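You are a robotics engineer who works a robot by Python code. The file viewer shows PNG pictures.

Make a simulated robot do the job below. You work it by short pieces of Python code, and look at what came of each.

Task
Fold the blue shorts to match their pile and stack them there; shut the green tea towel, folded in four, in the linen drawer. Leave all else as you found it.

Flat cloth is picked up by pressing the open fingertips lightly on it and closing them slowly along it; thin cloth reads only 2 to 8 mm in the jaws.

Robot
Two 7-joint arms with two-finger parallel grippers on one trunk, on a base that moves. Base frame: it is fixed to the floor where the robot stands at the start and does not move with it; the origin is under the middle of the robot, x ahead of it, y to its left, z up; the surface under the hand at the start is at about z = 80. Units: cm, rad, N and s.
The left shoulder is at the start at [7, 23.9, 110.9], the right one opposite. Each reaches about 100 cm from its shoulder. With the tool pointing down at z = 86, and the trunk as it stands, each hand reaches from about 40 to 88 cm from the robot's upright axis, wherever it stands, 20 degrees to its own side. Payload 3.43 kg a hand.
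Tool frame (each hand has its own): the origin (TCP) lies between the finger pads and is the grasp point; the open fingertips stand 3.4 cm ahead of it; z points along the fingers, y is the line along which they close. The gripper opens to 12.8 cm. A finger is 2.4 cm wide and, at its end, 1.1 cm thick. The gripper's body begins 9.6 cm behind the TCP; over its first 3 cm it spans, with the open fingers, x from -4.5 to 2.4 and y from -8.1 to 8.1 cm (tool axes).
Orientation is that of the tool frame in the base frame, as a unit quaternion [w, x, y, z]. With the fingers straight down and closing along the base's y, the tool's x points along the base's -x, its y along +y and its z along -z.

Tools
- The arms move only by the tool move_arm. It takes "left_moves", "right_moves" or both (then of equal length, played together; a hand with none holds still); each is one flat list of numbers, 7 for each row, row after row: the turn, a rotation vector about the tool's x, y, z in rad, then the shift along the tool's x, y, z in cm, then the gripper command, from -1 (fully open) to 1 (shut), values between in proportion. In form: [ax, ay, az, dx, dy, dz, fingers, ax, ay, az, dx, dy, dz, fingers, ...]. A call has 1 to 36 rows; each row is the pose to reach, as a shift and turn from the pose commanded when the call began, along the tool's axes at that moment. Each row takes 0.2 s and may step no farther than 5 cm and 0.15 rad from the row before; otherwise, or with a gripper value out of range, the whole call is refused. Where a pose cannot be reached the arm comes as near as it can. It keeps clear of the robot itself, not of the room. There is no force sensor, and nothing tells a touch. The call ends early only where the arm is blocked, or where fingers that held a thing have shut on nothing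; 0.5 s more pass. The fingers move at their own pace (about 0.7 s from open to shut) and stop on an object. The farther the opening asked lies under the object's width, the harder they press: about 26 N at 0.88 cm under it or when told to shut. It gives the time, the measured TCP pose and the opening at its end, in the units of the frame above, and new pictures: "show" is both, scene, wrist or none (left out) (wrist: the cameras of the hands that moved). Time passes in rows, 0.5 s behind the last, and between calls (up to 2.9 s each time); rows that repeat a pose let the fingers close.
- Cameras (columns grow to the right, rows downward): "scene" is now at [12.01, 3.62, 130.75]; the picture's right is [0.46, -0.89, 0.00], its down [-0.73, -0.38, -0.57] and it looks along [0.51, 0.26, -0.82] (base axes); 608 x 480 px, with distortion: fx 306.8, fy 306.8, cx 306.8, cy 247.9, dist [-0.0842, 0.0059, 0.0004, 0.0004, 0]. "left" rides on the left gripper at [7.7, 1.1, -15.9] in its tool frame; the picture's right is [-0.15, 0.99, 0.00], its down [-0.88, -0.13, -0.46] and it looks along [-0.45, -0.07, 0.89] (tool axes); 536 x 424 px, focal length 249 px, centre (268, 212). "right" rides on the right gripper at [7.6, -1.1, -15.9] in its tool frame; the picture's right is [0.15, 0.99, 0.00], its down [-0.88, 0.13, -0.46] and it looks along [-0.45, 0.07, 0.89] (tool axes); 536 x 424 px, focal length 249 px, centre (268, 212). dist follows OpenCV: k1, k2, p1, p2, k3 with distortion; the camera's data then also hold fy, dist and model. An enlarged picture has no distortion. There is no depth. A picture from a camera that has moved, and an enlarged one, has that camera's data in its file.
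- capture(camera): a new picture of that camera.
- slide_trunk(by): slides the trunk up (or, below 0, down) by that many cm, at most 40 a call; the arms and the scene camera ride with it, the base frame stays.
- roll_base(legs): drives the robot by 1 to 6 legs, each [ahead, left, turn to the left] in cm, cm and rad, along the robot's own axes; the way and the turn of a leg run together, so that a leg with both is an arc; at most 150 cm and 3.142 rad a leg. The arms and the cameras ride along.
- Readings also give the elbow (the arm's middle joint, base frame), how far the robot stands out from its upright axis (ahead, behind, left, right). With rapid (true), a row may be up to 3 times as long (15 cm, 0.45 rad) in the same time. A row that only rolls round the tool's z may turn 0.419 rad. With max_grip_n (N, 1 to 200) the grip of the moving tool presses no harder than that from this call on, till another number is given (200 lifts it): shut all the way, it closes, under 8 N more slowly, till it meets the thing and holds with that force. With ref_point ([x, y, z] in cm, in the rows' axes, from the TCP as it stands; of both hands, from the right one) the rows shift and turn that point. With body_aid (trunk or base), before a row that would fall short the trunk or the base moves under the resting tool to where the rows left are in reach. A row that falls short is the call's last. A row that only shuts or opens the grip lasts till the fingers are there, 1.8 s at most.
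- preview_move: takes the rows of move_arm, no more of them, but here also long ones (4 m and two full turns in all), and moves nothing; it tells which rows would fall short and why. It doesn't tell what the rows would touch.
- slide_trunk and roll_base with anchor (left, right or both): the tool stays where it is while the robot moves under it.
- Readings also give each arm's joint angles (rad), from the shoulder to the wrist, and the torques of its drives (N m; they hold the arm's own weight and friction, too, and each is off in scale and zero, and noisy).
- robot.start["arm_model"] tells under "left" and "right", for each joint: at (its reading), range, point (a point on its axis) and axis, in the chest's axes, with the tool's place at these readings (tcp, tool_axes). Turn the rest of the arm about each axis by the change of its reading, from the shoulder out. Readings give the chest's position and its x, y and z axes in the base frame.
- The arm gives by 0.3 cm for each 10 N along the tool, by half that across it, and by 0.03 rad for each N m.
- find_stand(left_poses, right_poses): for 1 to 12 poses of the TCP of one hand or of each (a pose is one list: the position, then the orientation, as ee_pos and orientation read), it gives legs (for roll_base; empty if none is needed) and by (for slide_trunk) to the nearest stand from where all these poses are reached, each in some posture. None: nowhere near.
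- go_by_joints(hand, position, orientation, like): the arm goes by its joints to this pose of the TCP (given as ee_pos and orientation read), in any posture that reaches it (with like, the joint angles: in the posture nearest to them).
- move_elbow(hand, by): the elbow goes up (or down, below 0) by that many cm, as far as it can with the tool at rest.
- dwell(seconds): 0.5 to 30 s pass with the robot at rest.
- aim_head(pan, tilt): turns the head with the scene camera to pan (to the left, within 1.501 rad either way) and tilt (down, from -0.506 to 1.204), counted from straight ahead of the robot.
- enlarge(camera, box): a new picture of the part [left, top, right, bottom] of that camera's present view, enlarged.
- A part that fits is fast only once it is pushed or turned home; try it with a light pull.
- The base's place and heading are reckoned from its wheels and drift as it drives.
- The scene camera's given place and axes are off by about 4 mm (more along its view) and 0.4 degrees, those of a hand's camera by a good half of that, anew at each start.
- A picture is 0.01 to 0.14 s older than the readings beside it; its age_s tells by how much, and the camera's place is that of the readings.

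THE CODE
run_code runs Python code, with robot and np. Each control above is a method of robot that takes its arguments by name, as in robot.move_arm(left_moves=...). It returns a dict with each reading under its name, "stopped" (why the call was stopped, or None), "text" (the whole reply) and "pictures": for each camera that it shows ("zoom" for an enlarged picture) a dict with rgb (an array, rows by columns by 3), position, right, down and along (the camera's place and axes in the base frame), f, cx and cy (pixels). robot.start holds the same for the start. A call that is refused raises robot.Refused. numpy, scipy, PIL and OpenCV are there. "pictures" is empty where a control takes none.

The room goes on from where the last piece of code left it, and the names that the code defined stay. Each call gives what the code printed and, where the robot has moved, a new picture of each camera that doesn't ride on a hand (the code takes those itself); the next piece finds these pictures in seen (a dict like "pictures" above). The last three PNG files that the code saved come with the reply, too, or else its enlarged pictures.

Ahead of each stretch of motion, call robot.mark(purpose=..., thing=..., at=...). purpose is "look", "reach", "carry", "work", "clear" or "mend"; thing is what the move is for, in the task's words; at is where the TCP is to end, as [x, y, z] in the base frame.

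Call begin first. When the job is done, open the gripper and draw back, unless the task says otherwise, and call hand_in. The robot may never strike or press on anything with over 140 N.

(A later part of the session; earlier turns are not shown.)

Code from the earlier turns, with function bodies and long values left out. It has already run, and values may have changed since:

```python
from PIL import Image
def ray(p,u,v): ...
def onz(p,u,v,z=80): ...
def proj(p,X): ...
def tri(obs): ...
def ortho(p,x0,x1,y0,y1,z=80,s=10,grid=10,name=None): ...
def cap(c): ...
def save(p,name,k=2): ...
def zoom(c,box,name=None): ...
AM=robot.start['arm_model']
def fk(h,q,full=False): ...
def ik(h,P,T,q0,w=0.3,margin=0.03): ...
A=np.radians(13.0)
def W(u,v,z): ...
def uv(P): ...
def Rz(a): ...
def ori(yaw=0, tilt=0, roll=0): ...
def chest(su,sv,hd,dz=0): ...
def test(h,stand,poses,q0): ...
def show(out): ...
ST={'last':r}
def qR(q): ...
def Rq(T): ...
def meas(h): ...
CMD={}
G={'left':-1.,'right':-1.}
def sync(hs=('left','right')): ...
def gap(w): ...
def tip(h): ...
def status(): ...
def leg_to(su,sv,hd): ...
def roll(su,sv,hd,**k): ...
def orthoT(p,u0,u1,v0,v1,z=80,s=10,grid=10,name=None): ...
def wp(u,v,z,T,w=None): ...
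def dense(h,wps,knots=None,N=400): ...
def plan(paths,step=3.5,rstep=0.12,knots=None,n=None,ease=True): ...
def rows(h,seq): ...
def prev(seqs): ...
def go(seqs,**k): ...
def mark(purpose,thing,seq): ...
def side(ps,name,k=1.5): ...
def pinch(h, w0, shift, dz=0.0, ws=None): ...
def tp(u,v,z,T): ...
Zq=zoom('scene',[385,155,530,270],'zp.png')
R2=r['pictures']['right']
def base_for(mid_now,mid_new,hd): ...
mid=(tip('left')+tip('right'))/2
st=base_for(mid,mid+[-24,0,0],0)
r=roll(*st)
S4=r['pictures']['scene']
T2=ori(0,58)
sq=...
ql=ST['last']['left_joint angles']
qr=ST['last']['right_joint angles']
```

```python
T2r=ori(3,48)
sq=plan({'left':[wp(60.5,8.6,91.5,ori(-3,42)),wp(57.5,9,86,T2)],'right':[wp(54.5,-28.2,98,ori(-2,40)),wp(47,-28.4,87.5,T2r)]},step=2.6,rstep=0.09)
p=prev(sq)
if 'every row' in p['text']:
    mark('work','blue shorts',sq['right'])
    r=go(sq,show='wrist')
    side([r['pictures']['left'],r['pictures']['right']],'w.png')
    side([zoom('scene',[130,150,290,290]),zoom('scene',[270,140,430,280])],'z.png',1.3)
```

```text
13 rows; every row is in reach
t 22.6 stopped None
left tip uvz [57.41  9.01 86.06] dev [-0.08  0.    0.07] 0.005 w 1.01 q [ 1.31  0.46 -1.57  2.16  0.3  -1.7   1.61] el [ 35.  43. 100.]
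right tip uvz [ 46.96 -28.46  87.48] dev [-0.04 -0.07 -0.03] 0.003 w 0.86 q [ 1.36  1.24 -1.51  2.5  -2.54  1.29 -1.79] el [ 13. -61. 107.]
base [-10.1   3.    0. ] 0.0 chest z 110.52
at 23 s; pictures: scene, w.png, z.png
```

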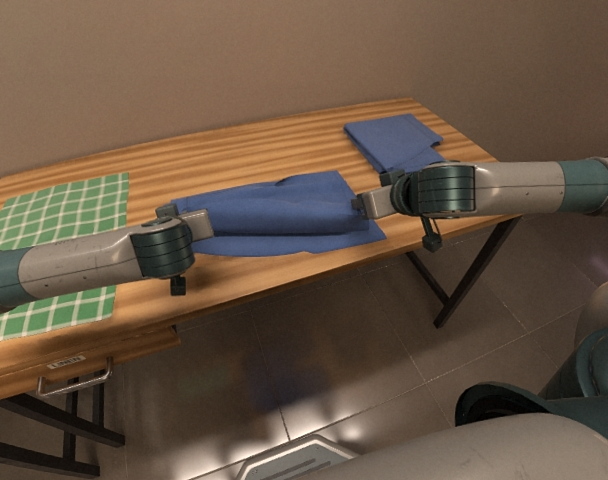

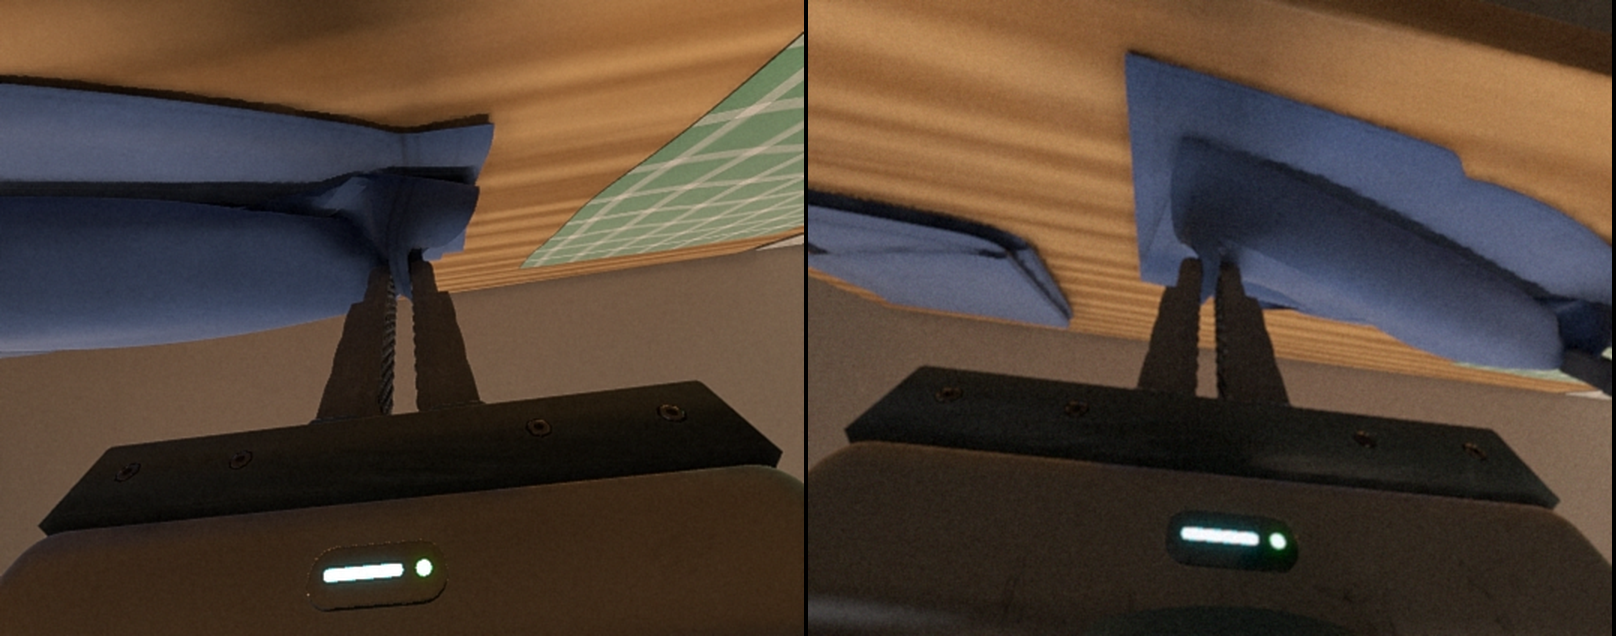

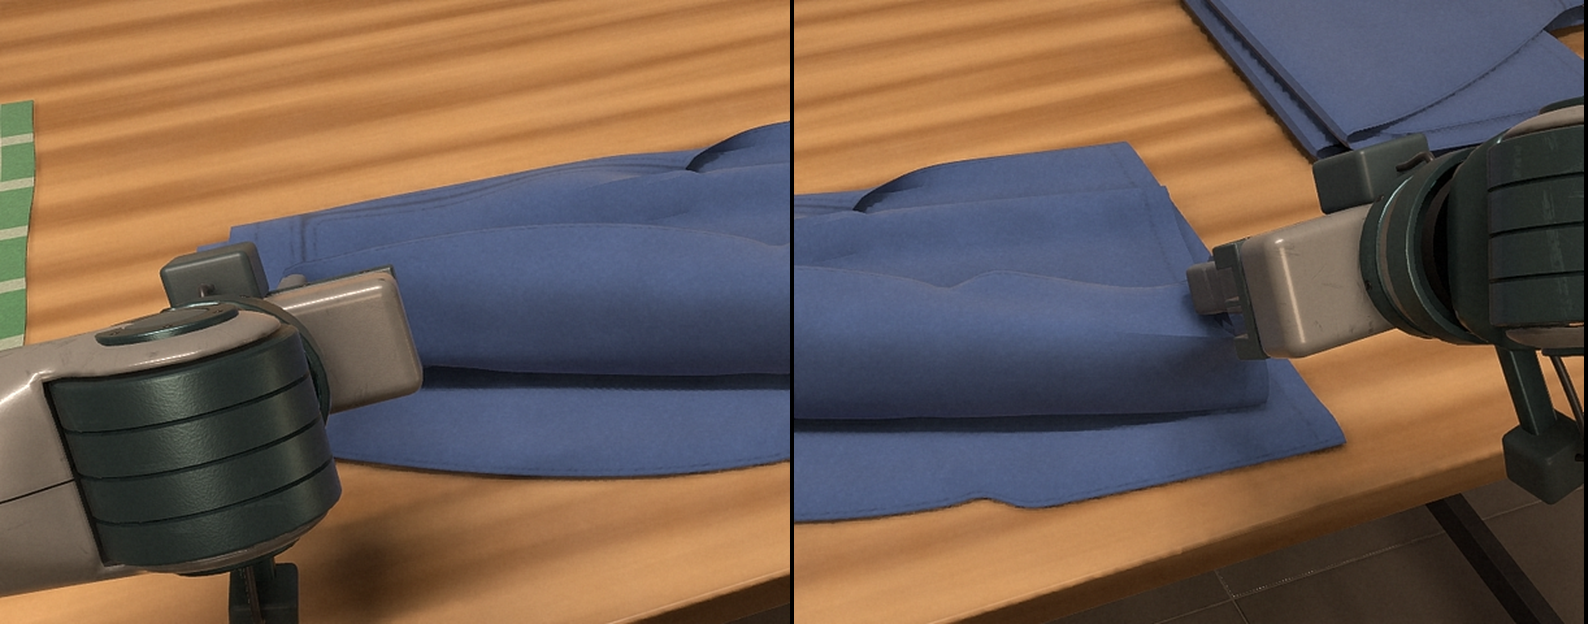

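```python
Za=zoom('scene',[150,130,400,300]);
a=orthoT(Za,35,85,-40,20,z=81,s=18,grid=2,name='o0.png')
zoom('scene',[255,155,365,235],'z.png')
def flip(p): 
    q=dict(p);q['rgb']=np.ascontiguousarray(p['rgb'][::-1,::-1]);return q
side([flip(zoom('left',[170,60,370,220])),flip(zoom('right',[190,20,470,240]))],'w.png',1.4)
```

```text
at 23 s; pictures: o0.png, z.png, w.png
```

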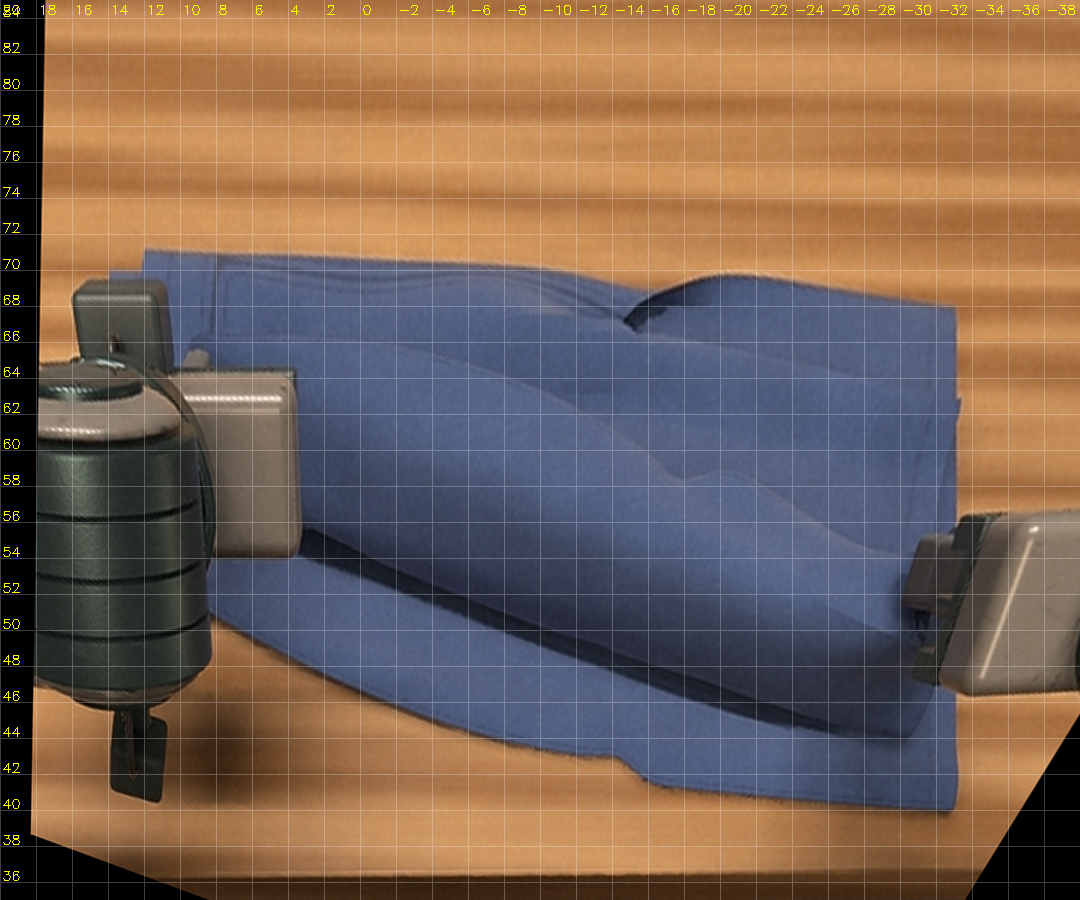

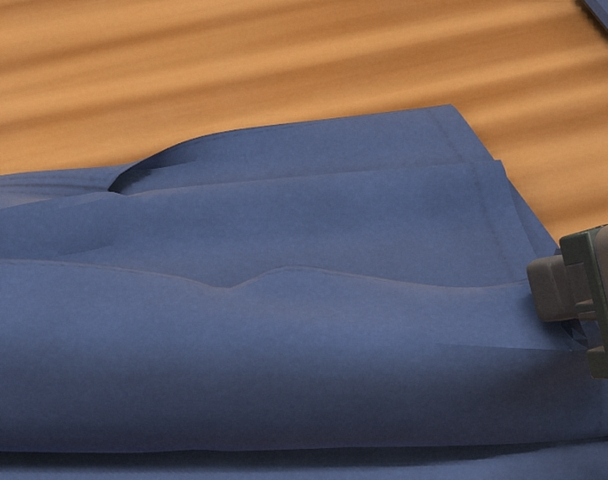

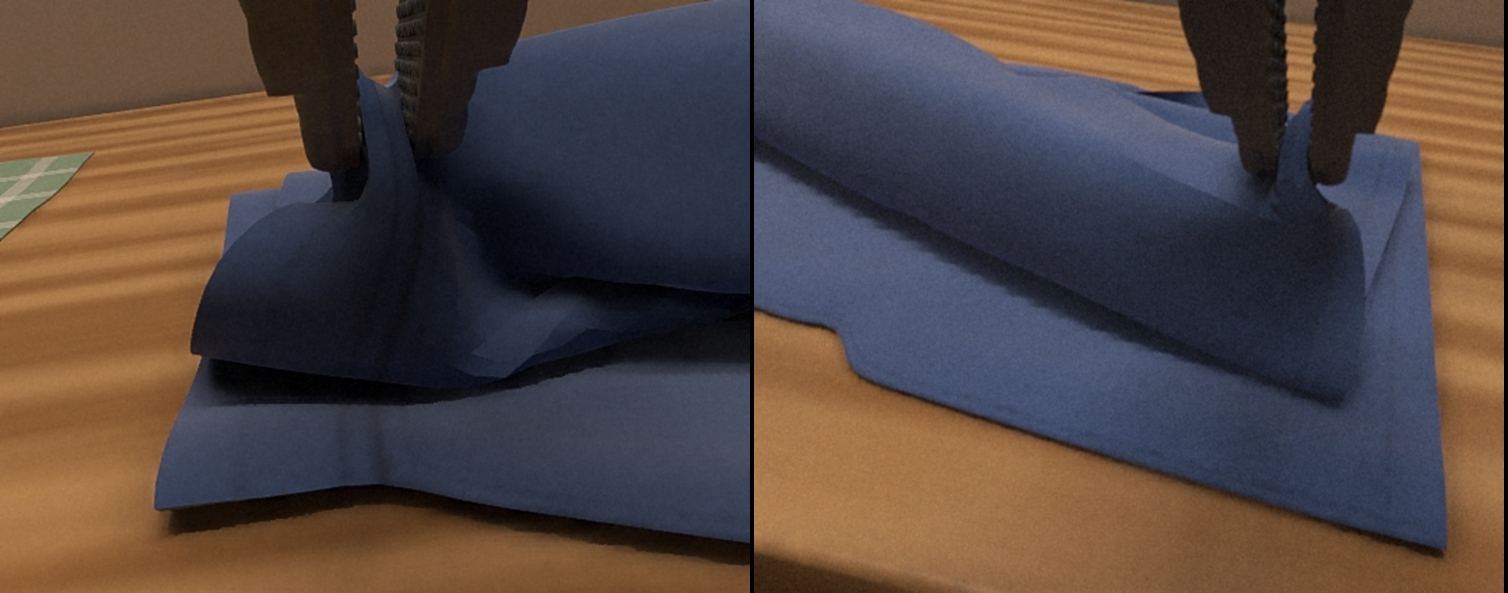

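```python
T3=ori(0,80)
up=plan({'left':[wp(64,9,92,ori(0,70)),wp(70,9,97.5,T3)],'right':[wp(58,-28.4,97,ori(1,64)),wp(68,-28.4,106,T3)]},step=3.2,rstep=0.1)
sv=dict(CMD)
for h in up: CMD[h]=up[h][-1][:2]
dn=plan({'left':[wp(57.5,9.2,85,ori(0,72))],'right':[wp(45.5,-28.6,84.5,T3)]},step=2.8)
CMD.update(sv)
p=prev({h:up[h]+dn[h] for h in up})
ql=ST['last']['left_joint angles'];qr=ST['last']['right_joint angles']
show(test('right',(-10.1,3,0,0),[s[:2] for s in up['right']+dn['right']][1::2],qr))
show(test('left',(-10.1,3,0,0),[s[:2] for s in up['left']+dn['left']][1::2],ql))
```

```text
23 rows; right hand would fall short: row 10, 12, 13, 14, 15, 16, 17, 18, 19, 20, 21, 22, 23 (row 10: joint 5 at its end (1 is at the shoulder); short by 1.1 cm and 0.035 rad; another posture of the arm reaches the last pose; with body_aid the robot looks for a place from which the rows are in reach)
[ 1.37  1.2  -1.5   2.44 -2.58  1.26 -1.8 ] 0.0 0.0 [ 15. -60. 108.]
[ 1.4   1.16 -1.47  2.36 -2.65  1.23 -1.8 ] 0.0 0.0 [ 16. -59. 108.]
[ 1.42  1.11 -1.44  2.26 -2.75  1.19 -1.79] 0.0 0.0 [ 18. -58. 108.]
[ 1.16  1.   -1.06  2.14 -2.83  1.17 -1.97] 0.04 0.003 [ 20. -56. 102.]
[ 0.91  0.81 -0.62  2.06 -2.83  1.18 -2.31] 0.41 0.031 [ 22. -51.  94.]
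[ 0.7   0.68 -0.34  2.13 -2.83  1.23 -2.53] 0.65 0.048 [ 21. -47.  87.]
[ 0.47  0.35  0.04  2.24 -2.83  1.3  -2.97] 0.86 0.06 [ 18. -36.  76.]
[ 0.32  0.34  0.08  2.33 -2.83  1.25 -2.97] 0.93 0.062 [ 12. -36.  74.]
[ 0.16  0.34  0.12  2.4  -2.83  1.17 -2.97] 1.02 0.065 [  6. -36.  72.]
[-0.01  0.34  0.15  2.45 -2.83  1.05 -2.97] 1.15 0.07 [ -1. -36.  71.]
[-0.17  0.34  0.17  2.47 -2.83  0.92 -2.97] 1.31 0.077 [ -7. -36.  71.]
[ 1.32  0.46 -1.58  2.11  0.25 -1.64  1.6 ] 0.0 0.0 [ 35.  43. 101.]
[ 1.34  0.46 -1.59  2.06  0.18 -1.6   1.59] 0.0 0.0 [ 35.  43. 102.]
[ 1.37  0.45 -1.59  2.    0.1  -1.54  1.59] 0.0 0.0 [ 36.  43. 103.]
[ 1.39  0.44 -1.6   1.93  0.04 -1.48  1.59] 0.0 0.0 [ 36.  42. 104.]
[ 1.4   0.44 -1.6   1.88 -0.   -1.44  1.6 ] 0.0 0.0 [ 36.  42. 104.]
[ 1.38  0.44 -1.61  1.91 -0.01 -1.47  1.6 ] 0.0 0.0 [ 36.  42. 104.]
[ 1.35  0.45 -1.62  1.97 -0.02 -1.52  1.62] 0.0 0.0 [ 36.  42. 102.]
[ 1.32  0.46 -1.64  2.02 -0.04 -1.56  1.63] 0.0 0.0 [ 35.  43. 101.]
[ 1.29  0.46 -1.66  2.06 -0.05 -1.6   1.65] 0.0 0.0 [ 35.  43. 100.]
[ 1.25  0.46 -1.68  2.1  -0.07 -1.65  1.66] 0.0 0.0 [34. 43. 98.]
[ 1.22  0.46 -1.7   2.13 -0.09 -1.68  1.68] 0.0 0.0 [34. 43. 97.]
at 23 s; pictures: scene
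```

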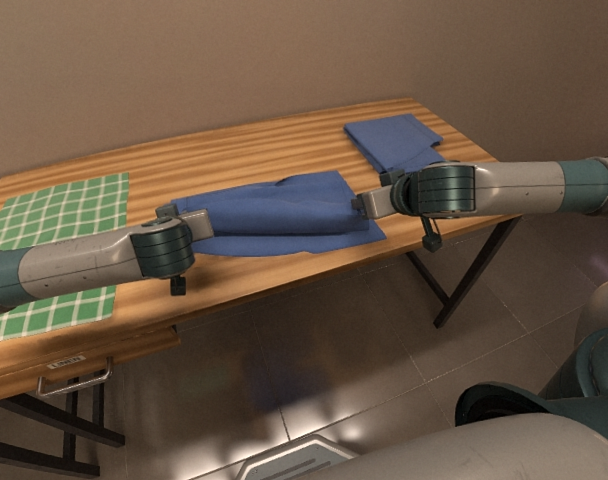

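```python
def scan(h,stand,P,T,n=60,seed=0,flt=None):
    c,C=chest(*stand);rg=np.array(AM[h]['range']);rng=np.random.default_rng(seed);out=[]
    for i in range(n):
        q0=rg[:,0]+rng.random(7)*(rg[:,1]-rg[:,0])
        q,e,er=ik(h,C.T@(P-c),C.T@T,q0,w=0.02,margin=0.02)
        if e<0.15 and er<0.006:
            el=uv(C@fk(h,q,True)[2][3]+c);out.append((q,e,er,el))
    out.sort(key=lambda o:(np.sign(o[0][5]),o[3][2]))
    return [o for o in out if flt is None or flt(o[0])]
for tl in [62,70,80]:
  for pt in [(68,-28.4,106),(46,-28.6,84.5)]:
    print(tl,pt);o=scan('right',(-10.1,3,0,0),*tp(*pt,ori(0,tl)),n=50,flt=lambda q:q[5]>0 and q[4]<0);show(o[::max(1,len(o)//5)])
```

```text
62 (68, -28.4, 106)
[ 1.02  0.66 -0.49  1.95 -2.6   1.55 -2.53] 0.0 0.0 [ 28. -46.  95.]
[ 1.52  0.95 -1.28  1.95 -2.42  1.22 -2.08] 0.0 0.0 [ 24. -54. 110.]
[ 1.78  0.97 -1.64  1.95 -2.4   1.09 -1.93] 0.0 0.0 [ 23. -55. 116.]
[ 1.83  0.96 -1.71  1.95 -2.4   1.07 -1.9 ] 0.0 0.0 [ 23. -55. 117.]
[ 2.22  0.86 -2.26  1.95 -2.41  0.85 -1.61] 0.0 0.0 [ 22. -52. 127.]
[-0.77  2.4   0.63  1.95 -2.47  0.73 -1.4 ] 0.0 0.0 [ 21. -49. 133.]
[ 2.39  0.73 -2.55  1.95 -2.48  0.71 -1.37] 0.0 0.0 [ 21. -48. 133.]
62 (46, -28.6, 84.5)
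70 (68, -28.4, 106)
[ 0.92  0.67 -0.46  2.02 -2.73  1.42 -2.52] 0.0 0.0 [ 26. -46.  92.]
[ 1.26  0.93 -1.03  2.02 -2.64  1.22 -2.11] 0.0 0.0 [ 23. -54. 104.]
[ 1.68  1.   -1.6   2.02 -2.63  1.07 -1.81] 0.0 0.0 [ 22. -55. 114.]
[ 1.77  0.99 -1.71  2.02 -2.64  1.04 -1.76] 0.0 0.0 [ 22. -55. 116.]
[ 2.07  0.93 -2.12  2.02 -2.67  0.94 -1.52] 0.0 0.0 [ 22. -54. 123.]
[-0.89  2.31  0.74  2.02 -2.73  0.86 -1.3 ] 0.0 0.0 [ 22. -51. 128.]
[ 2.27  0.82 -2.43  2.02 -2.74  0.85 -1.27] 0.0 0.0 [ 22. -51. 129.]
70 (46, -28.6, 84.5)
80 (68, -28.4, 106)
80 (46, -28.6, 84.5)
[-0.14  0.02  0.27  2.47 -2.81  0.97  2.95] 0.0 0.0 [ -6. -23.  68.]
[-0.09 -0.12  0.38  2.47 -2.71  1.03  2.76] 0.0 0.0 [ -4. -17.  68.]
[ 0.05 -0.38  0.62  2.47 -2.58  1.2   2.41] 0.0 0.0 [ 1. -7. 71.]
[ 0.05 -0.38  0.62  2.47 -2.58  1.2   2.41] 0.0 0.0 [ 1. -7. 71.]
[ 0.05 -0.38  0.62  2.47 -2.58  1.2   2.41] 0.0 0.0 [ 1. -7. 71.]
[ 0.05 -0.38  0.62  2.47 -2.58  1.2   2.41] 0.0 0.0 [ 1. -7. 71.]
at 23 s; pictures: none, as the robot has not moved
```

```python
for tl,yw in [(55,5),(60,10),(65,15),(70,20),(70,30)]:
    print(tl,yw);show(test('right',(-10.1,3,0,0),[tp(68,-28.4,106,ori(yw/2,tl)),tp(58,-28.4,95,ori(yw*.75,tl)),tp(47.5,-28.6,84.5,ori(yw,tl))],qr))
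```

```text
55 5
[ 1.64  0.94 -1.38  1.87 -2.22  1.2  -2.18] 0.0 0.0 [ 24. -54. 114.]
[ 1.45  1.12 -1.43  2.23 -2.46  1.18 -1.95] 0.0 0.0 [ 18. -58. 109.]
[ 0.98  1.25 -1.3   2.47 -2.83  1.18 -1.81] 0.01 0.001 [ 11. -61. 102.]
60 10
[ 1.61  0.99 -1.39  1.92 -2.3   1.09 -2.16] 0.0 0.0 [ 23. -55. 113.]
[ 1.4   1.17 -1.44  2.25 -2.58  1.05 -1.94] 0.0 0.0 [ 16. -59. 108.]
[ 0.31  1.17 -0.57  2.46 -2.83  1.07 -2.12] 0.02 0.001 [  5. -60.  94.]
65 15
[ 1.58  1.03 -1.41  1.95 -2.39  0.98 -2.13] 0.0 0.0 [ 21. -56. 112.]
[ 1.35  1.22 -1.45  2.25 -2.7   0.9  -1.92] 0.0 0.0 [ 14. -60. 107.]
[ 0.06  1.12 -0.33  2.42 -2.83  0.87 -2.28] 0.02 0.001 [  1. -59.  91.]
70 20
[ 1.54  1.07 -1.42  1.98 -2.5   0.87 -2.08] 0.0 0.0 [ 20. -57. 111.]
[ 1.24  1.26 -1.39  2.24 -2.83  0.76 -1.9 ] 0.0 0.0 [ 12. -61. 106.]
[-0.08  1.11 -0.22  2.37 -2.83  0.65 -2.36] 0.01 0.001 [ -2. -59.  91.]
70 30
[ 1.55  1.1  -1.43  1.94 -2.4   0.74 -2.2 ] 0.0 0.0 [ 19. -58. 111.]
[ 1.29  1.3  -1.44  2.17 -2.71  0.54 -2.04] 0.0 0.0 [ 10. -62. 107.]
[ 0.04  1.34 -0.43  2.26 -2.83  0.33 -2.25] 0.02 0.001 [ -0. -62. 100.]
at 23 s; pictures: none, as the robot has not moved
```

```python
T3l=ori(0,72);T3r=ori(3,56)
up=plan({'left':[wp(64.5,9,92,ori(0,66)),wp(71,9,97.3,T3l)],'right':[wp(59.5,-28.4,97,ori(3,52)),wp(71,-28.4,106,T3r)]},step=3.0,rstep=0.1)
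p=prev(up)
if 'every row' in p['text']:
    mark('mend','blue shorts',up['right'])
    r=go(up,show='wrist')
    side([flip(r['pictures']['left']),flip(r['pictures']['right'])],'w.png')
    Za=zoom('scene',[150,80,400,280],'z.png')
```

```text
12 rows; every row is in reach
t 26.1 stopped None
left tip uvz [70.93  9.02 97.25] dev [-0.06  0.01 -0.04] 0.002 w 1.01 q [ 1.45  0.44 -1.54  1.87  0.21 -1.44  1.52] el [ 37.  42. 106.]
right tip uvz [ 71.01 -28.42 106.  ] dev [ 0.02 -0.02  0.01] 0.006 w 0.86 q [ 1.66  0.91 -1.4   1.8  -2.21  1.14 -2.22] el [ 25. -53. 114.]
base [-10.1   3.    0. ] 0.0 chest z 110.55
at 27 s; pictures: scene, w.png, z.png
```

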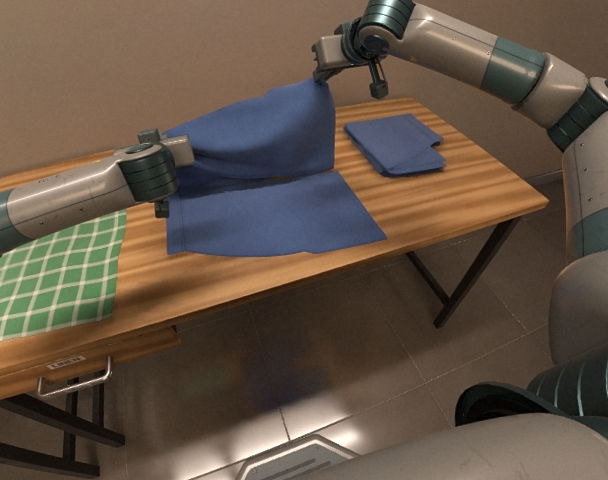

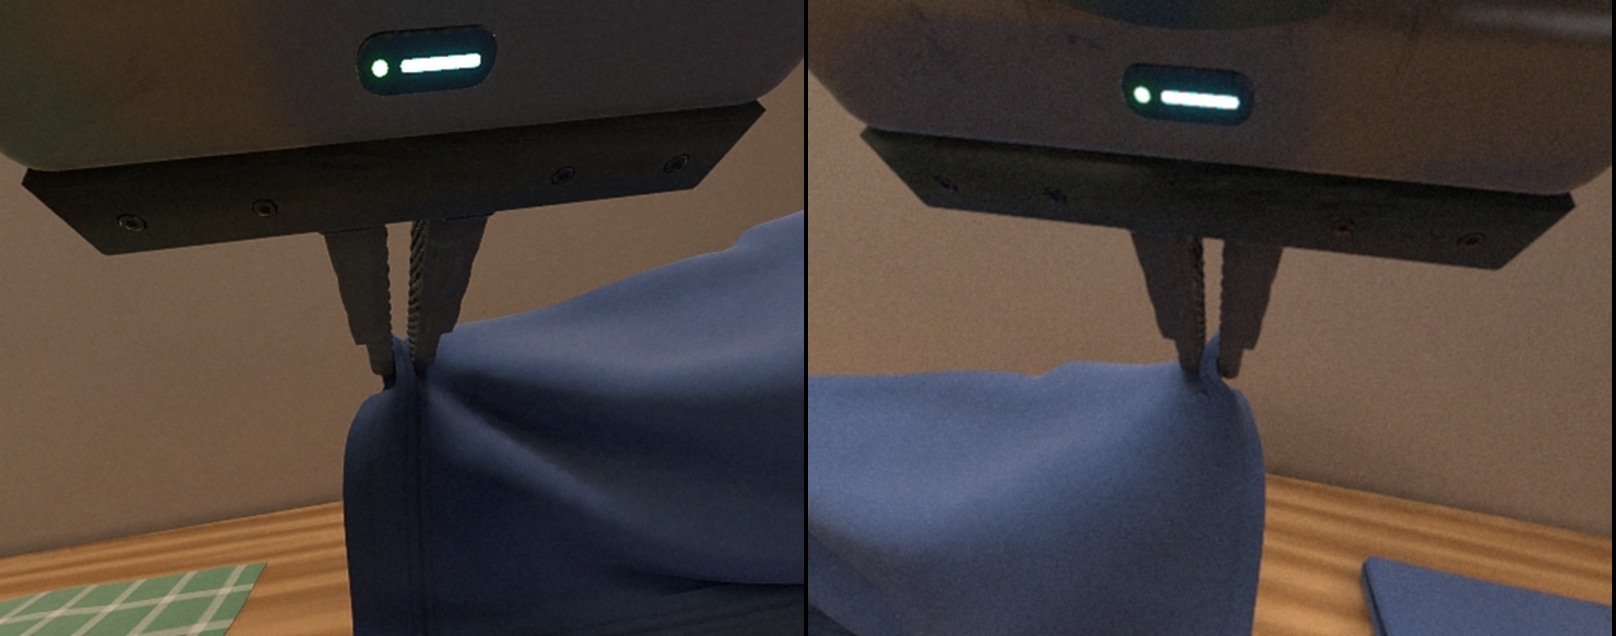

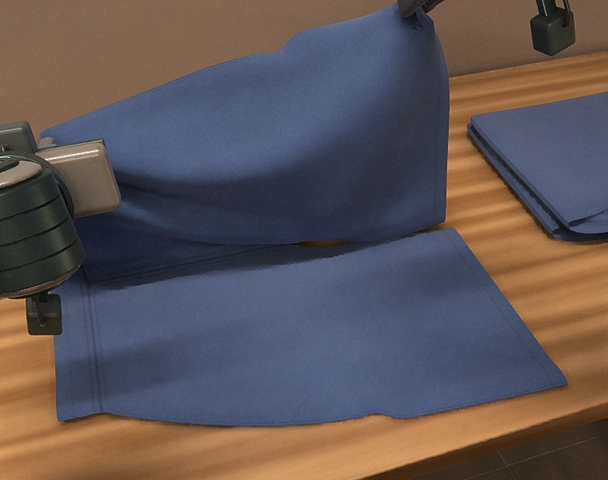

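```python
T4l=ori(0,67);T4r=ori(6,50)
dn=plan({'left':[wp(64.5,9.1,91,ori(0,72)),wp(58,9.3,84.5,T4l)],'right':[wp(60,-28.6,95,ori(4,56)),wp(49,-28.8,84.5,T4r)]},step=2.6,rstep=0.1)
p=prev(dn)
if 'every row' in p['text']:
    mark('work','blue shorts',dn['right'])
    r=go(dn,show='wrist')
    side([flip(r['pictures']['left']),flip(r['pictures']['right'])],'w.png')
    Za=zoom('scene',[150,130,400,300],'z.png')
    a=orthoT(Za,35,85,-40,20,z=80.7,s=18,grid=2,name='o0.png')
```

```text
14 rows; every row is in reach
t 30.1 stopped None
left tip uvz [57.94  9.3  84.53] dev [-0.06  0.02  0.02] 0.005 w 1.01 q [ 1.24  0.47 -1.66  2.15  0.02 -1.68  1.66] el [34. 43. 98.]
right tip uvz [ 48.99 -28.76  84.51] dev [-0.01  0.03  0.  ] 0.005 w 0.86 q [ 1.28  1.25 -1.54  2.43 -2.67  1.14 -1.82] el [ 13. -61. 106.]
base [-10.1   3.    0. ] 0.0 chest z 110.56
at 30 s; pictures: scene, w.png, z.png, o0.png
```

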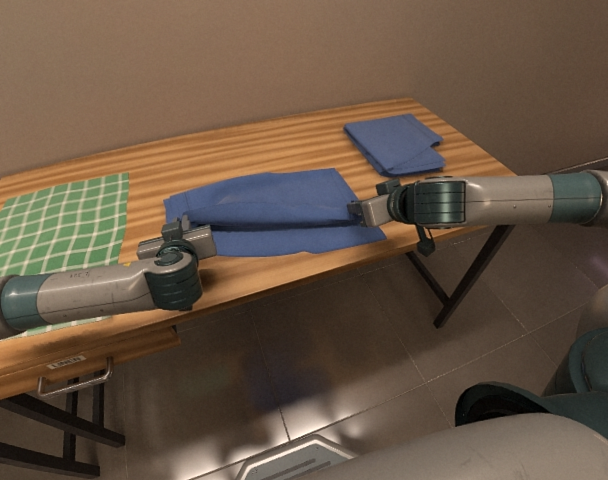

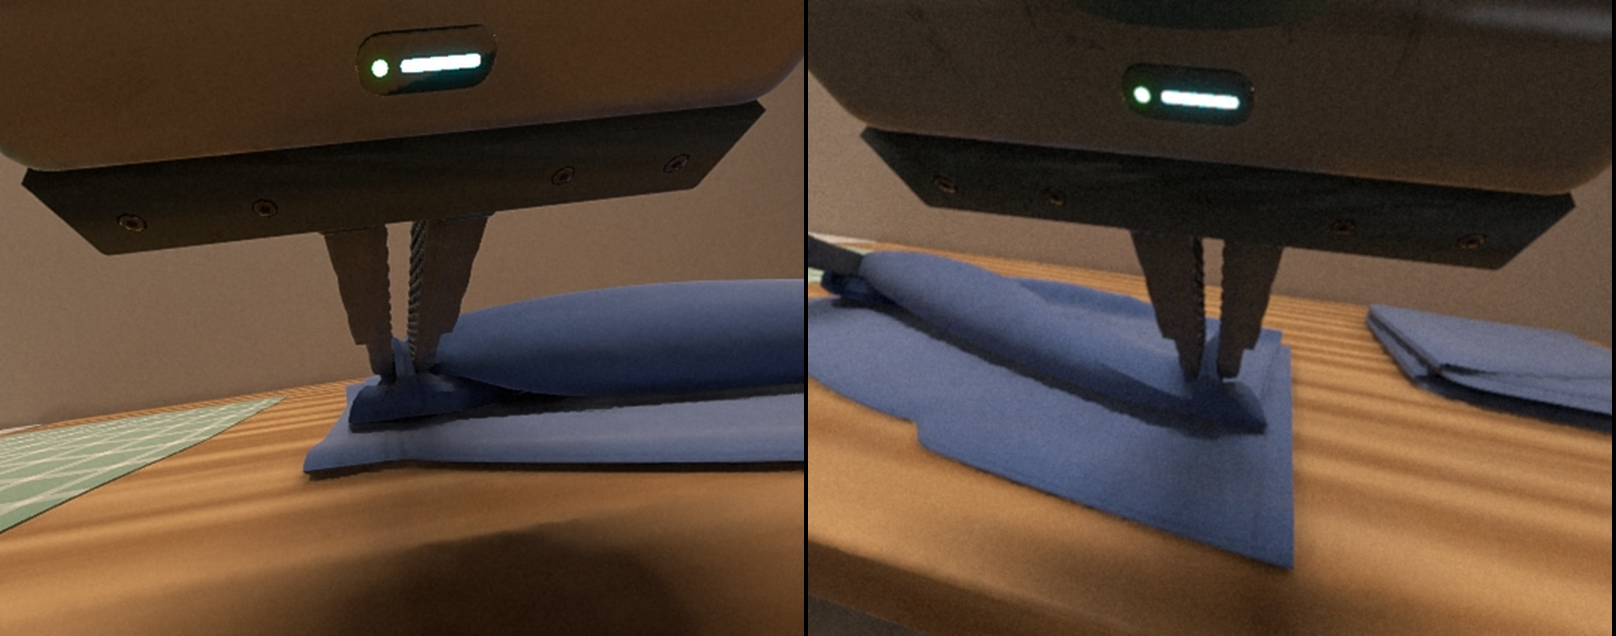

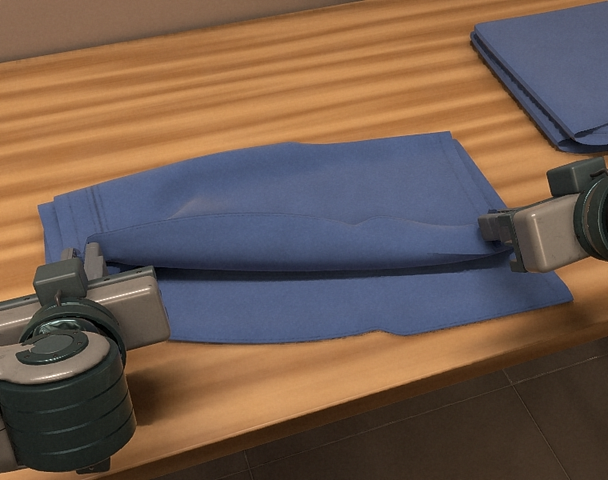

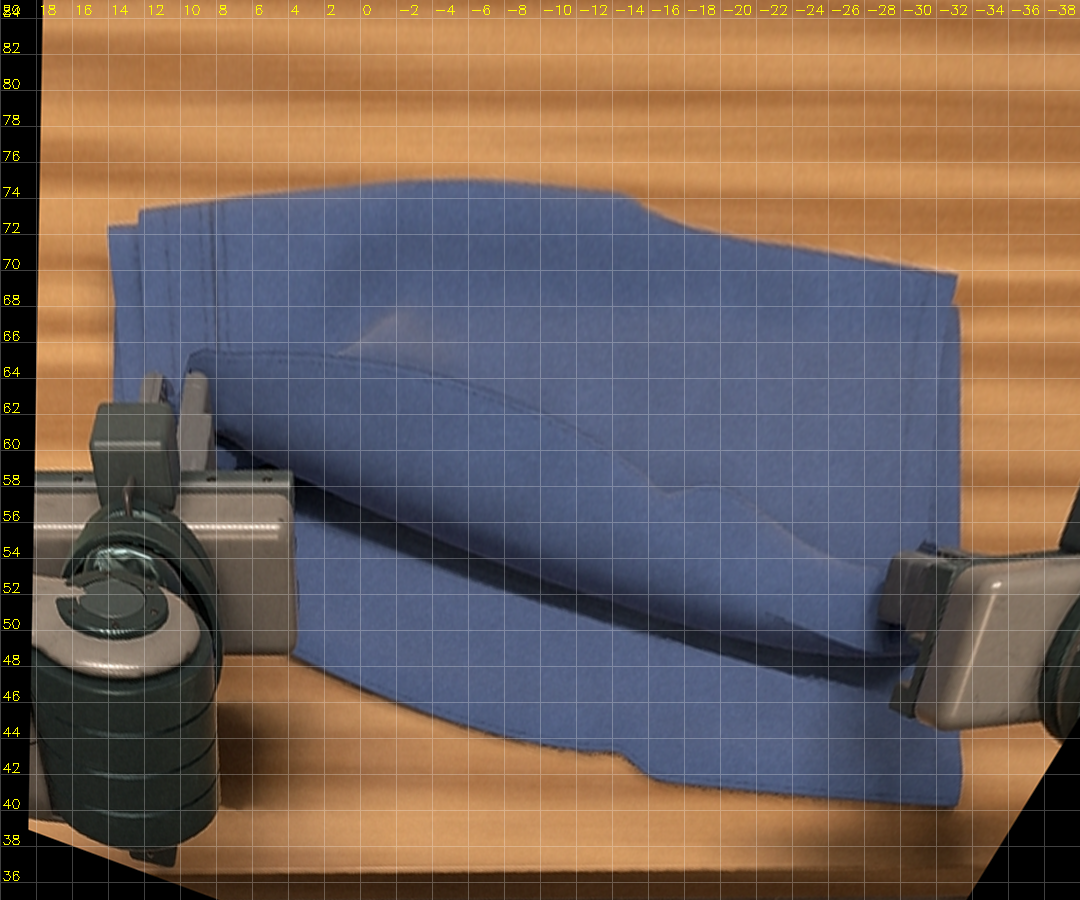

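```python
def cat(*ds): return {h:sum([d[h] for d in ds],[]) for h in ds[0]}
def chain(*fns):
    sv=dict(CMD);sg=dict(G);outs=[]
    for fn in fns:
        d=fn();outs.append(d)
        for h,s in d.items(): CMD[h]=s[-1][:2];G[h]=s[-1][2]
    CMD.update(sv);G.update(sg);return outs
def hold(ws): return {h:[(CMD[h][0],CMD[h][1],gap(w))] for h,w in ws.items()}
a,b,c=chain(lambda:plan({'left':[wp(56.6,9.6,83.8,T4l)],'right':[wp(47.6,-29.2,83.7,T4r)]},step=1.0),
 lambda:hold({'left':4,'right':4}),
 lambda:plan({'left':[wp(52,11,86,ori(0,58),5),wp(49,13,93,ori(0,35),6)],'right':[wp(44,-31,86.5,ori(6,38),5),wp(43,-35,94,ori(4,18),6)]},step=3.0))
p=prev(cat(a,b,c))
if 'every row' in p['text']:
    mark('clear','blue shorts',c['right'])
    r=go(cat(a,b,c),show='wrist')
    side([flip(r['pictures']['left']),flip(r['pictures']['right'])],'w.png')
    Za=zoom('scene',[150,130,400,300],'z.png')
    a=orthoT(Za,35,85,-40,20,z=80.7,s=18,grid=2,name='o0.png')
```

```text
10 rows; every row is in reach
t 37.6 stopped None
left tip uvz [48.95 12.98 93.05] dev [-0.06 -0.02  0.04] 0.005 w 6.01 q [ 1.55  0.56 -1.39  2.28  1.04 -1.78  1.61] el [ 35.  47. 110.]
right tip uvz [ 42.99 -34.96  94.04] dev [-0.03  0.03  0.04] 0.005 w 5.98 q [ 1.7   1.25 -1.42  2.2  -1.63  1.56 -2.26] el [ 13. -61. 113.]
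base [-10.1   3.    0. ] -0.1 chest z 110.44
at 38 s; pictures: scene, w.png, z.png, o0.png
```

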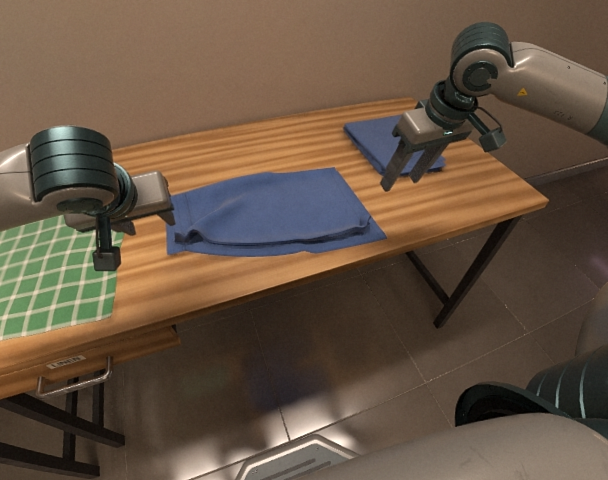

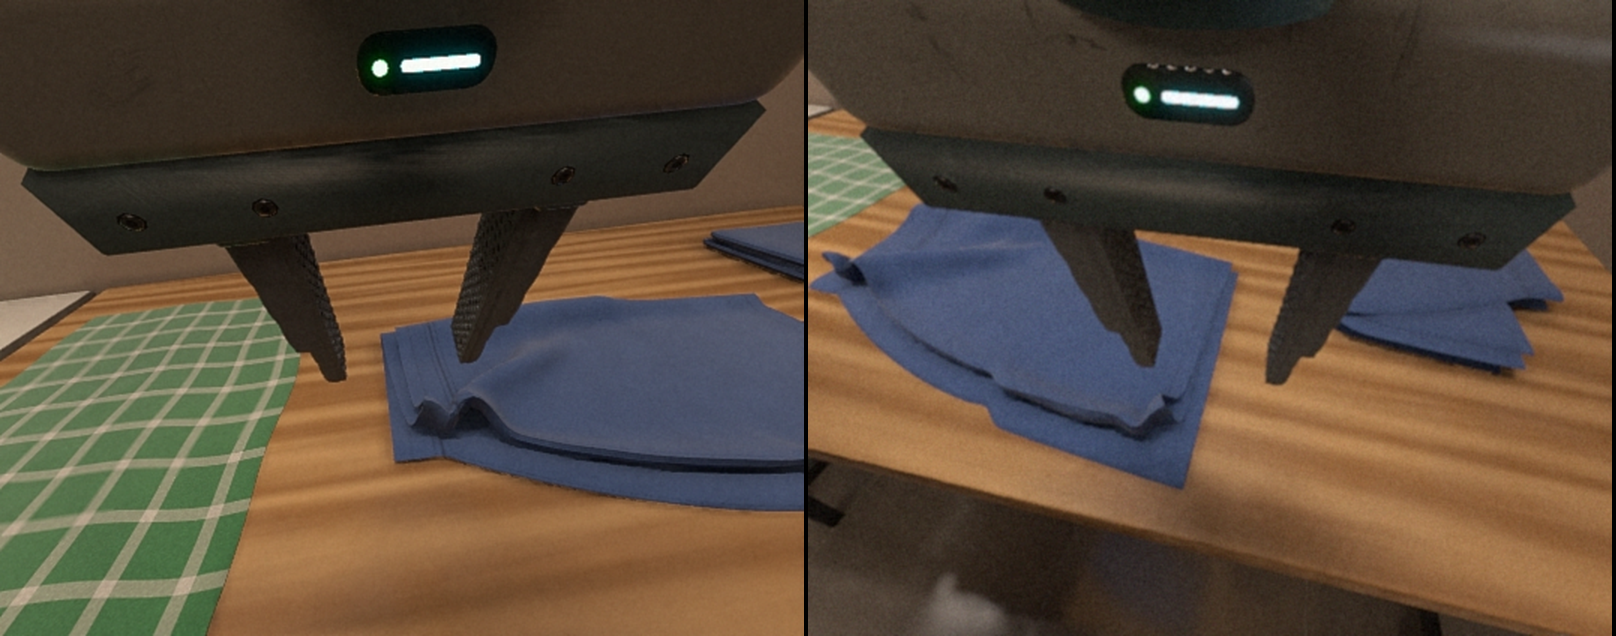

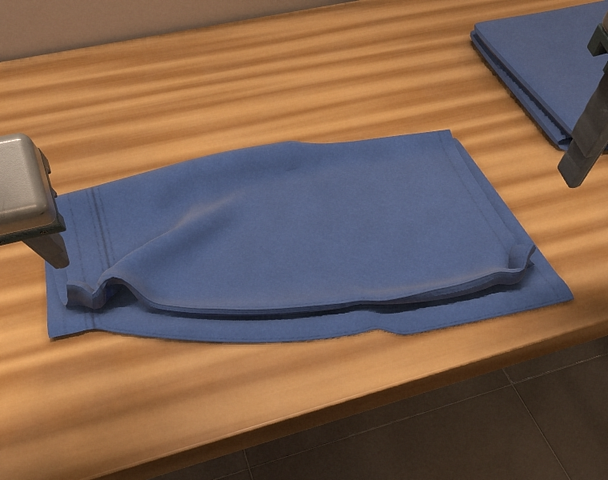

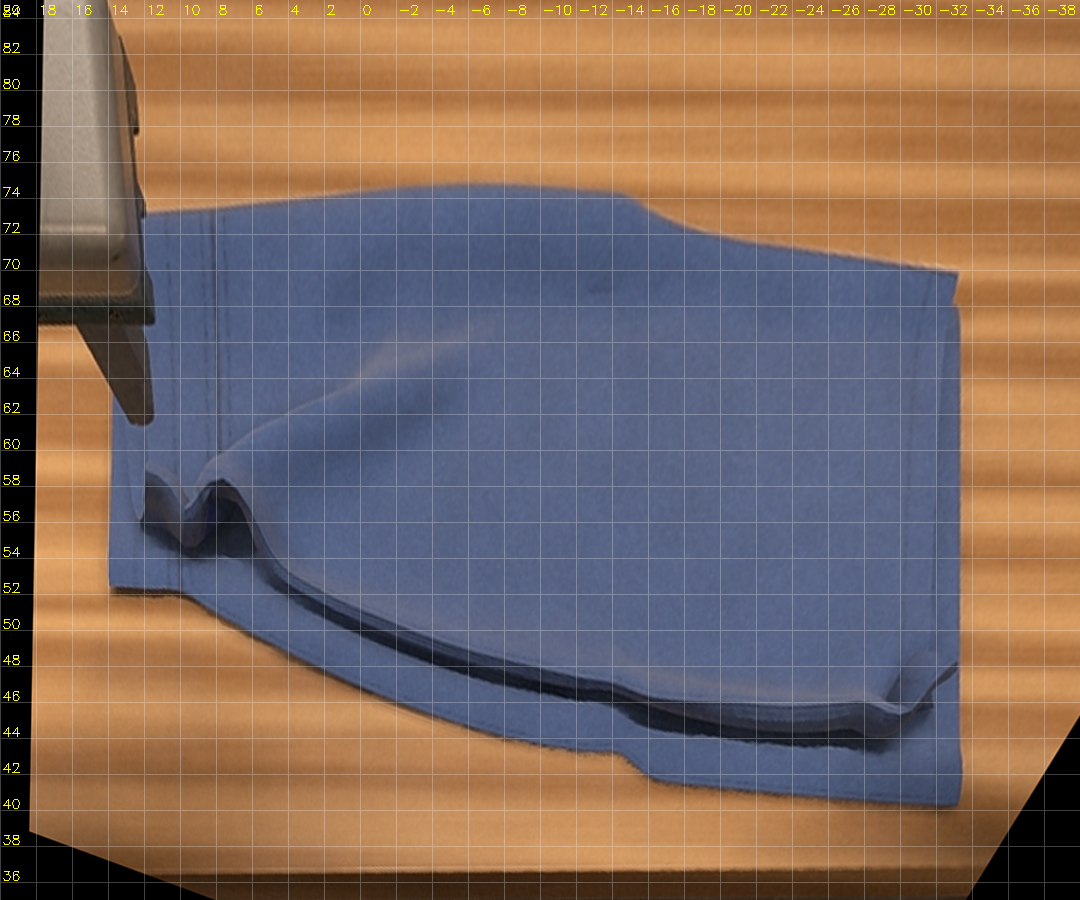

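```python
Image.fromarray(flip(zoom('left',[170,90,310,220]))['rgb']).resize((1072,848),Image.LANCZOS).save('z1.png')
Image.fromarray(flip(zoom('right',[230,85,400,220]))['rgb']).resize((1072,848),Image.LANCZOS).save('z2.png')
side([zoom('scene',[155,185,255,265]),zoom('scene',[300,160,400,250])],'z.png',1.3)
```

```text
at 38 s; pictures: z1.png, z2.png, z.png
```

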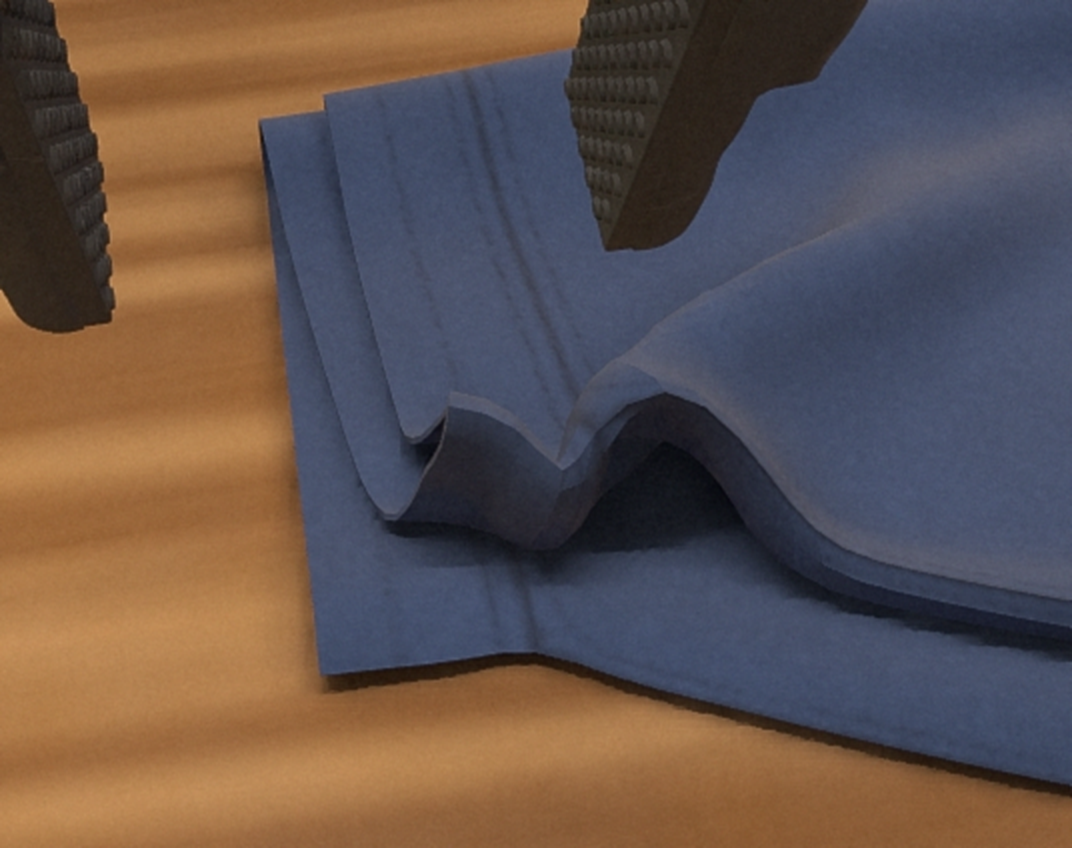

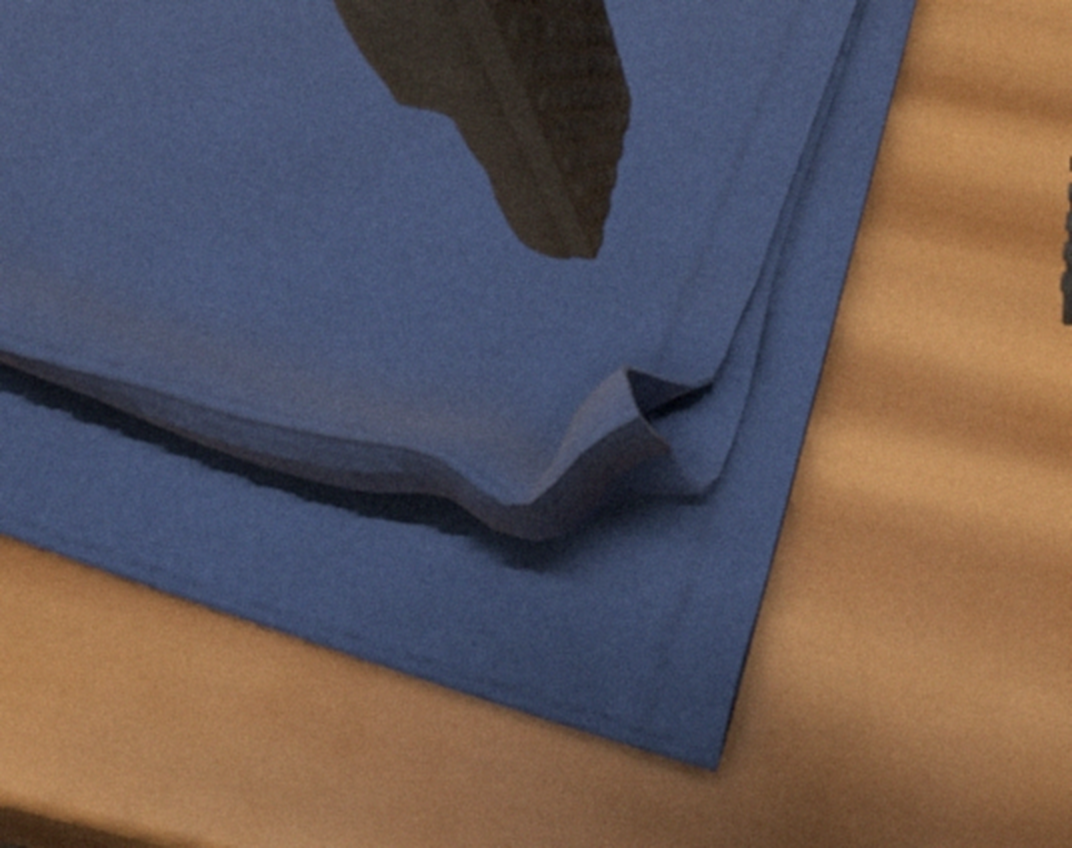

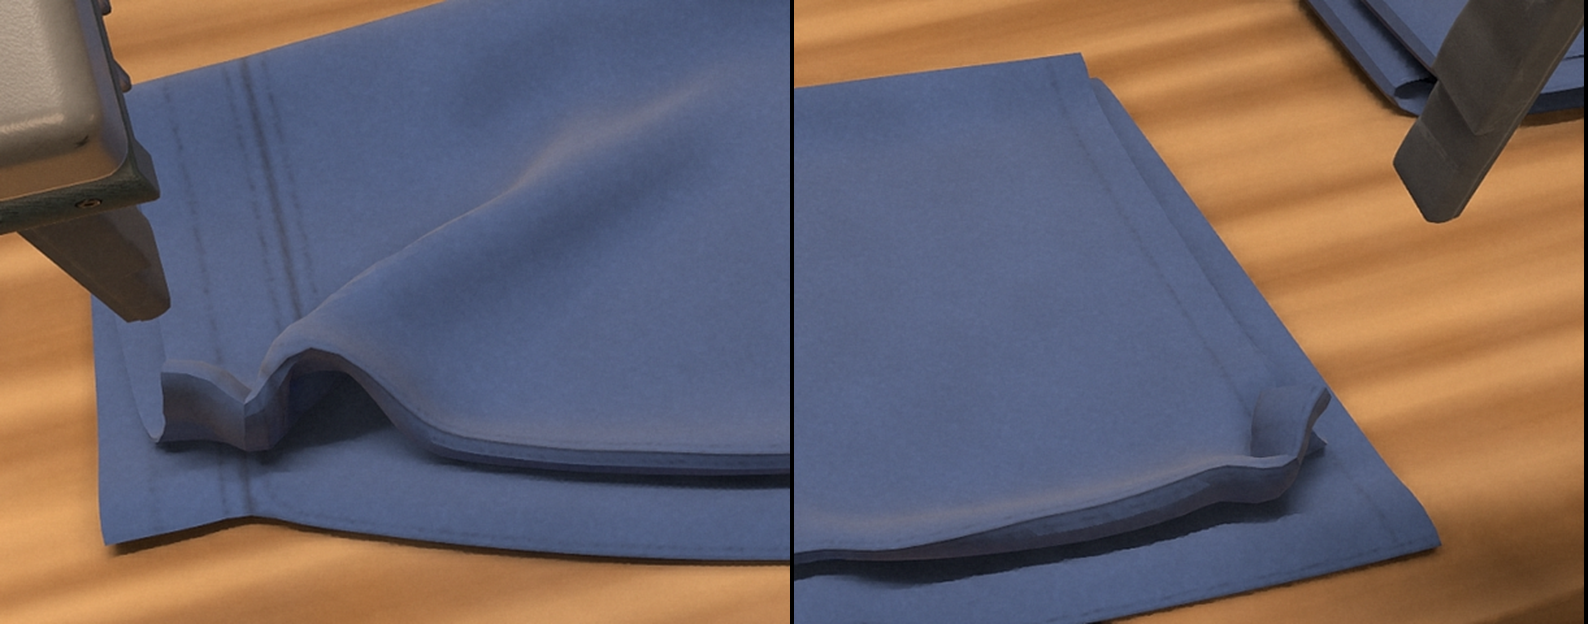

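```python
ql=ST['last']['left_joint angles'];qr=ST['last']['right_joint angles']
for yaw,sg in [(-90,1),(90,-1)]:
    print('yaw',yaw)
    o=test('left',(-10.1,3,0,0),[tp(55,13,90,ori(yaw/2,20)),tp(63,9,81.5,ori(yaw,sg*35)),tp(63,5,100,ori(yaw,sg*10))],ql);show(o)
    o=test('left',(7.7,-27.7,0,0),[tp(79.7,-26,94,ori(yaw,sg*20)),tp(79.7,-36,100,ori(yaw,sg*20))],o[-1][0]);show(o)
    o=test('left',(7.7,-68,0,0),[tp(79.7,-36,100,ori(yaw,sg*20)),tp(79.7,-50,102,ori(yaw,-sg*10)),tp(79.7,-65,88,ori(yaw,-sg*25))],o[-1][0]);show(o)
show(test('right',(-10.1,3,0,0),[tp(55.5,-28,81,ori(0,8)),tp(55.5,-22,100,ori(0,8))],qr))
# pile corners from several views
for p,nm in [(Zq,'Zq'),(Za,'Za')]:
    print(nm,p['position'])
```

```text
yaw -90
[ 1.44  0.61 -1.27  1.82  1.39 -1.5   0.39] 0.0 0.0 [ 33.  49. 107.]
[ 1.22  0.44 -1.09  1.2   1.64 -1.37 -0.92] 0.01 0.0 [35. 42. 99.]
[ 1.65  0.17 -1.23  1.    1.57 -1.78 -0.71] 0.0 0.0 [ 39.  31. 116.]
[ 1.5   0.29 -1.17  1.19  1.59 -1.62 -0.67] 0.0 0.0 [ 56.   5. 109.]
[ 1.61  0.07 -1.17  0.98  1.6  -1.65 -0.64] 0.0 0.0 [ 57.  -4. 114.]
[ 1.57  0.69 -1.1   1.07  1.68 -1.85 -1.12] 0.0 0.0 [ 49. -19. 113.]
[ 1.75  0.33 -1.4   1.11  1.5  -1.98 -0.81] 0.0 0.0 [ 55. -34. 119.]
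[ 1.6  -0.1  -1.59  0.82  1.33 -1.92 -0.71] 0.0 0.0 [ 57. -52. 112.]
yaw 90
[ 1.49  0.34 -1.34  1.69  1.21 -1.95  2.04] 0.0 0.0 [ 38.  38. 109.]
[ 1.15  0.4  -0.93  1.2   1.52 -1.47  2.22] 0.0 0.0 [34. 41. 97.]
[ 1.59  0.14 -1.09  1.    1.44 -1.86  2.42] 0.0 0.0 [ 39.  30. 114.]
[ 1.43  0.25 -1.02  1.19  1.47 -1.72  2.46] 0.0 0.0 [ 56.   4. 107.]
[ 1.56  0.04 -1.03  0.98  1.46 -1.73  2.5 ] 0.0 0.0 [ 57.  -5. 112.]
[ 1.5   0.65 -0.93  1.07  1.56 -1.93  2.03] 0.0 0.0 [ 50. -20. 111.]
[ 1.75  0.33 -1.4   1.11  1.5  -1.98  2.34] 0.0 0.0 [ 55. -34. 119.]
[ 1.6  -0.1  -1.59  0.81  1.33 -1.92  2.43] 0.0 0.0 [ 57. -52. 112.]
[ 1.49  0.85 -1.55  1.7  -1.73  1.46 -2.28] 0.0 0.0 [ 27. -51. 109.]
[ 1.77  0.71 -1.45  1.63 -1.51  1.73 -2.21] 0.0 0.0 [ 30. -47. 118.]
Zq [ 27.47  -3.78 131.2 ]
Za [  2.56   0.53 131.11]
at 38 s; pictures: none, as the robot has not moved
```

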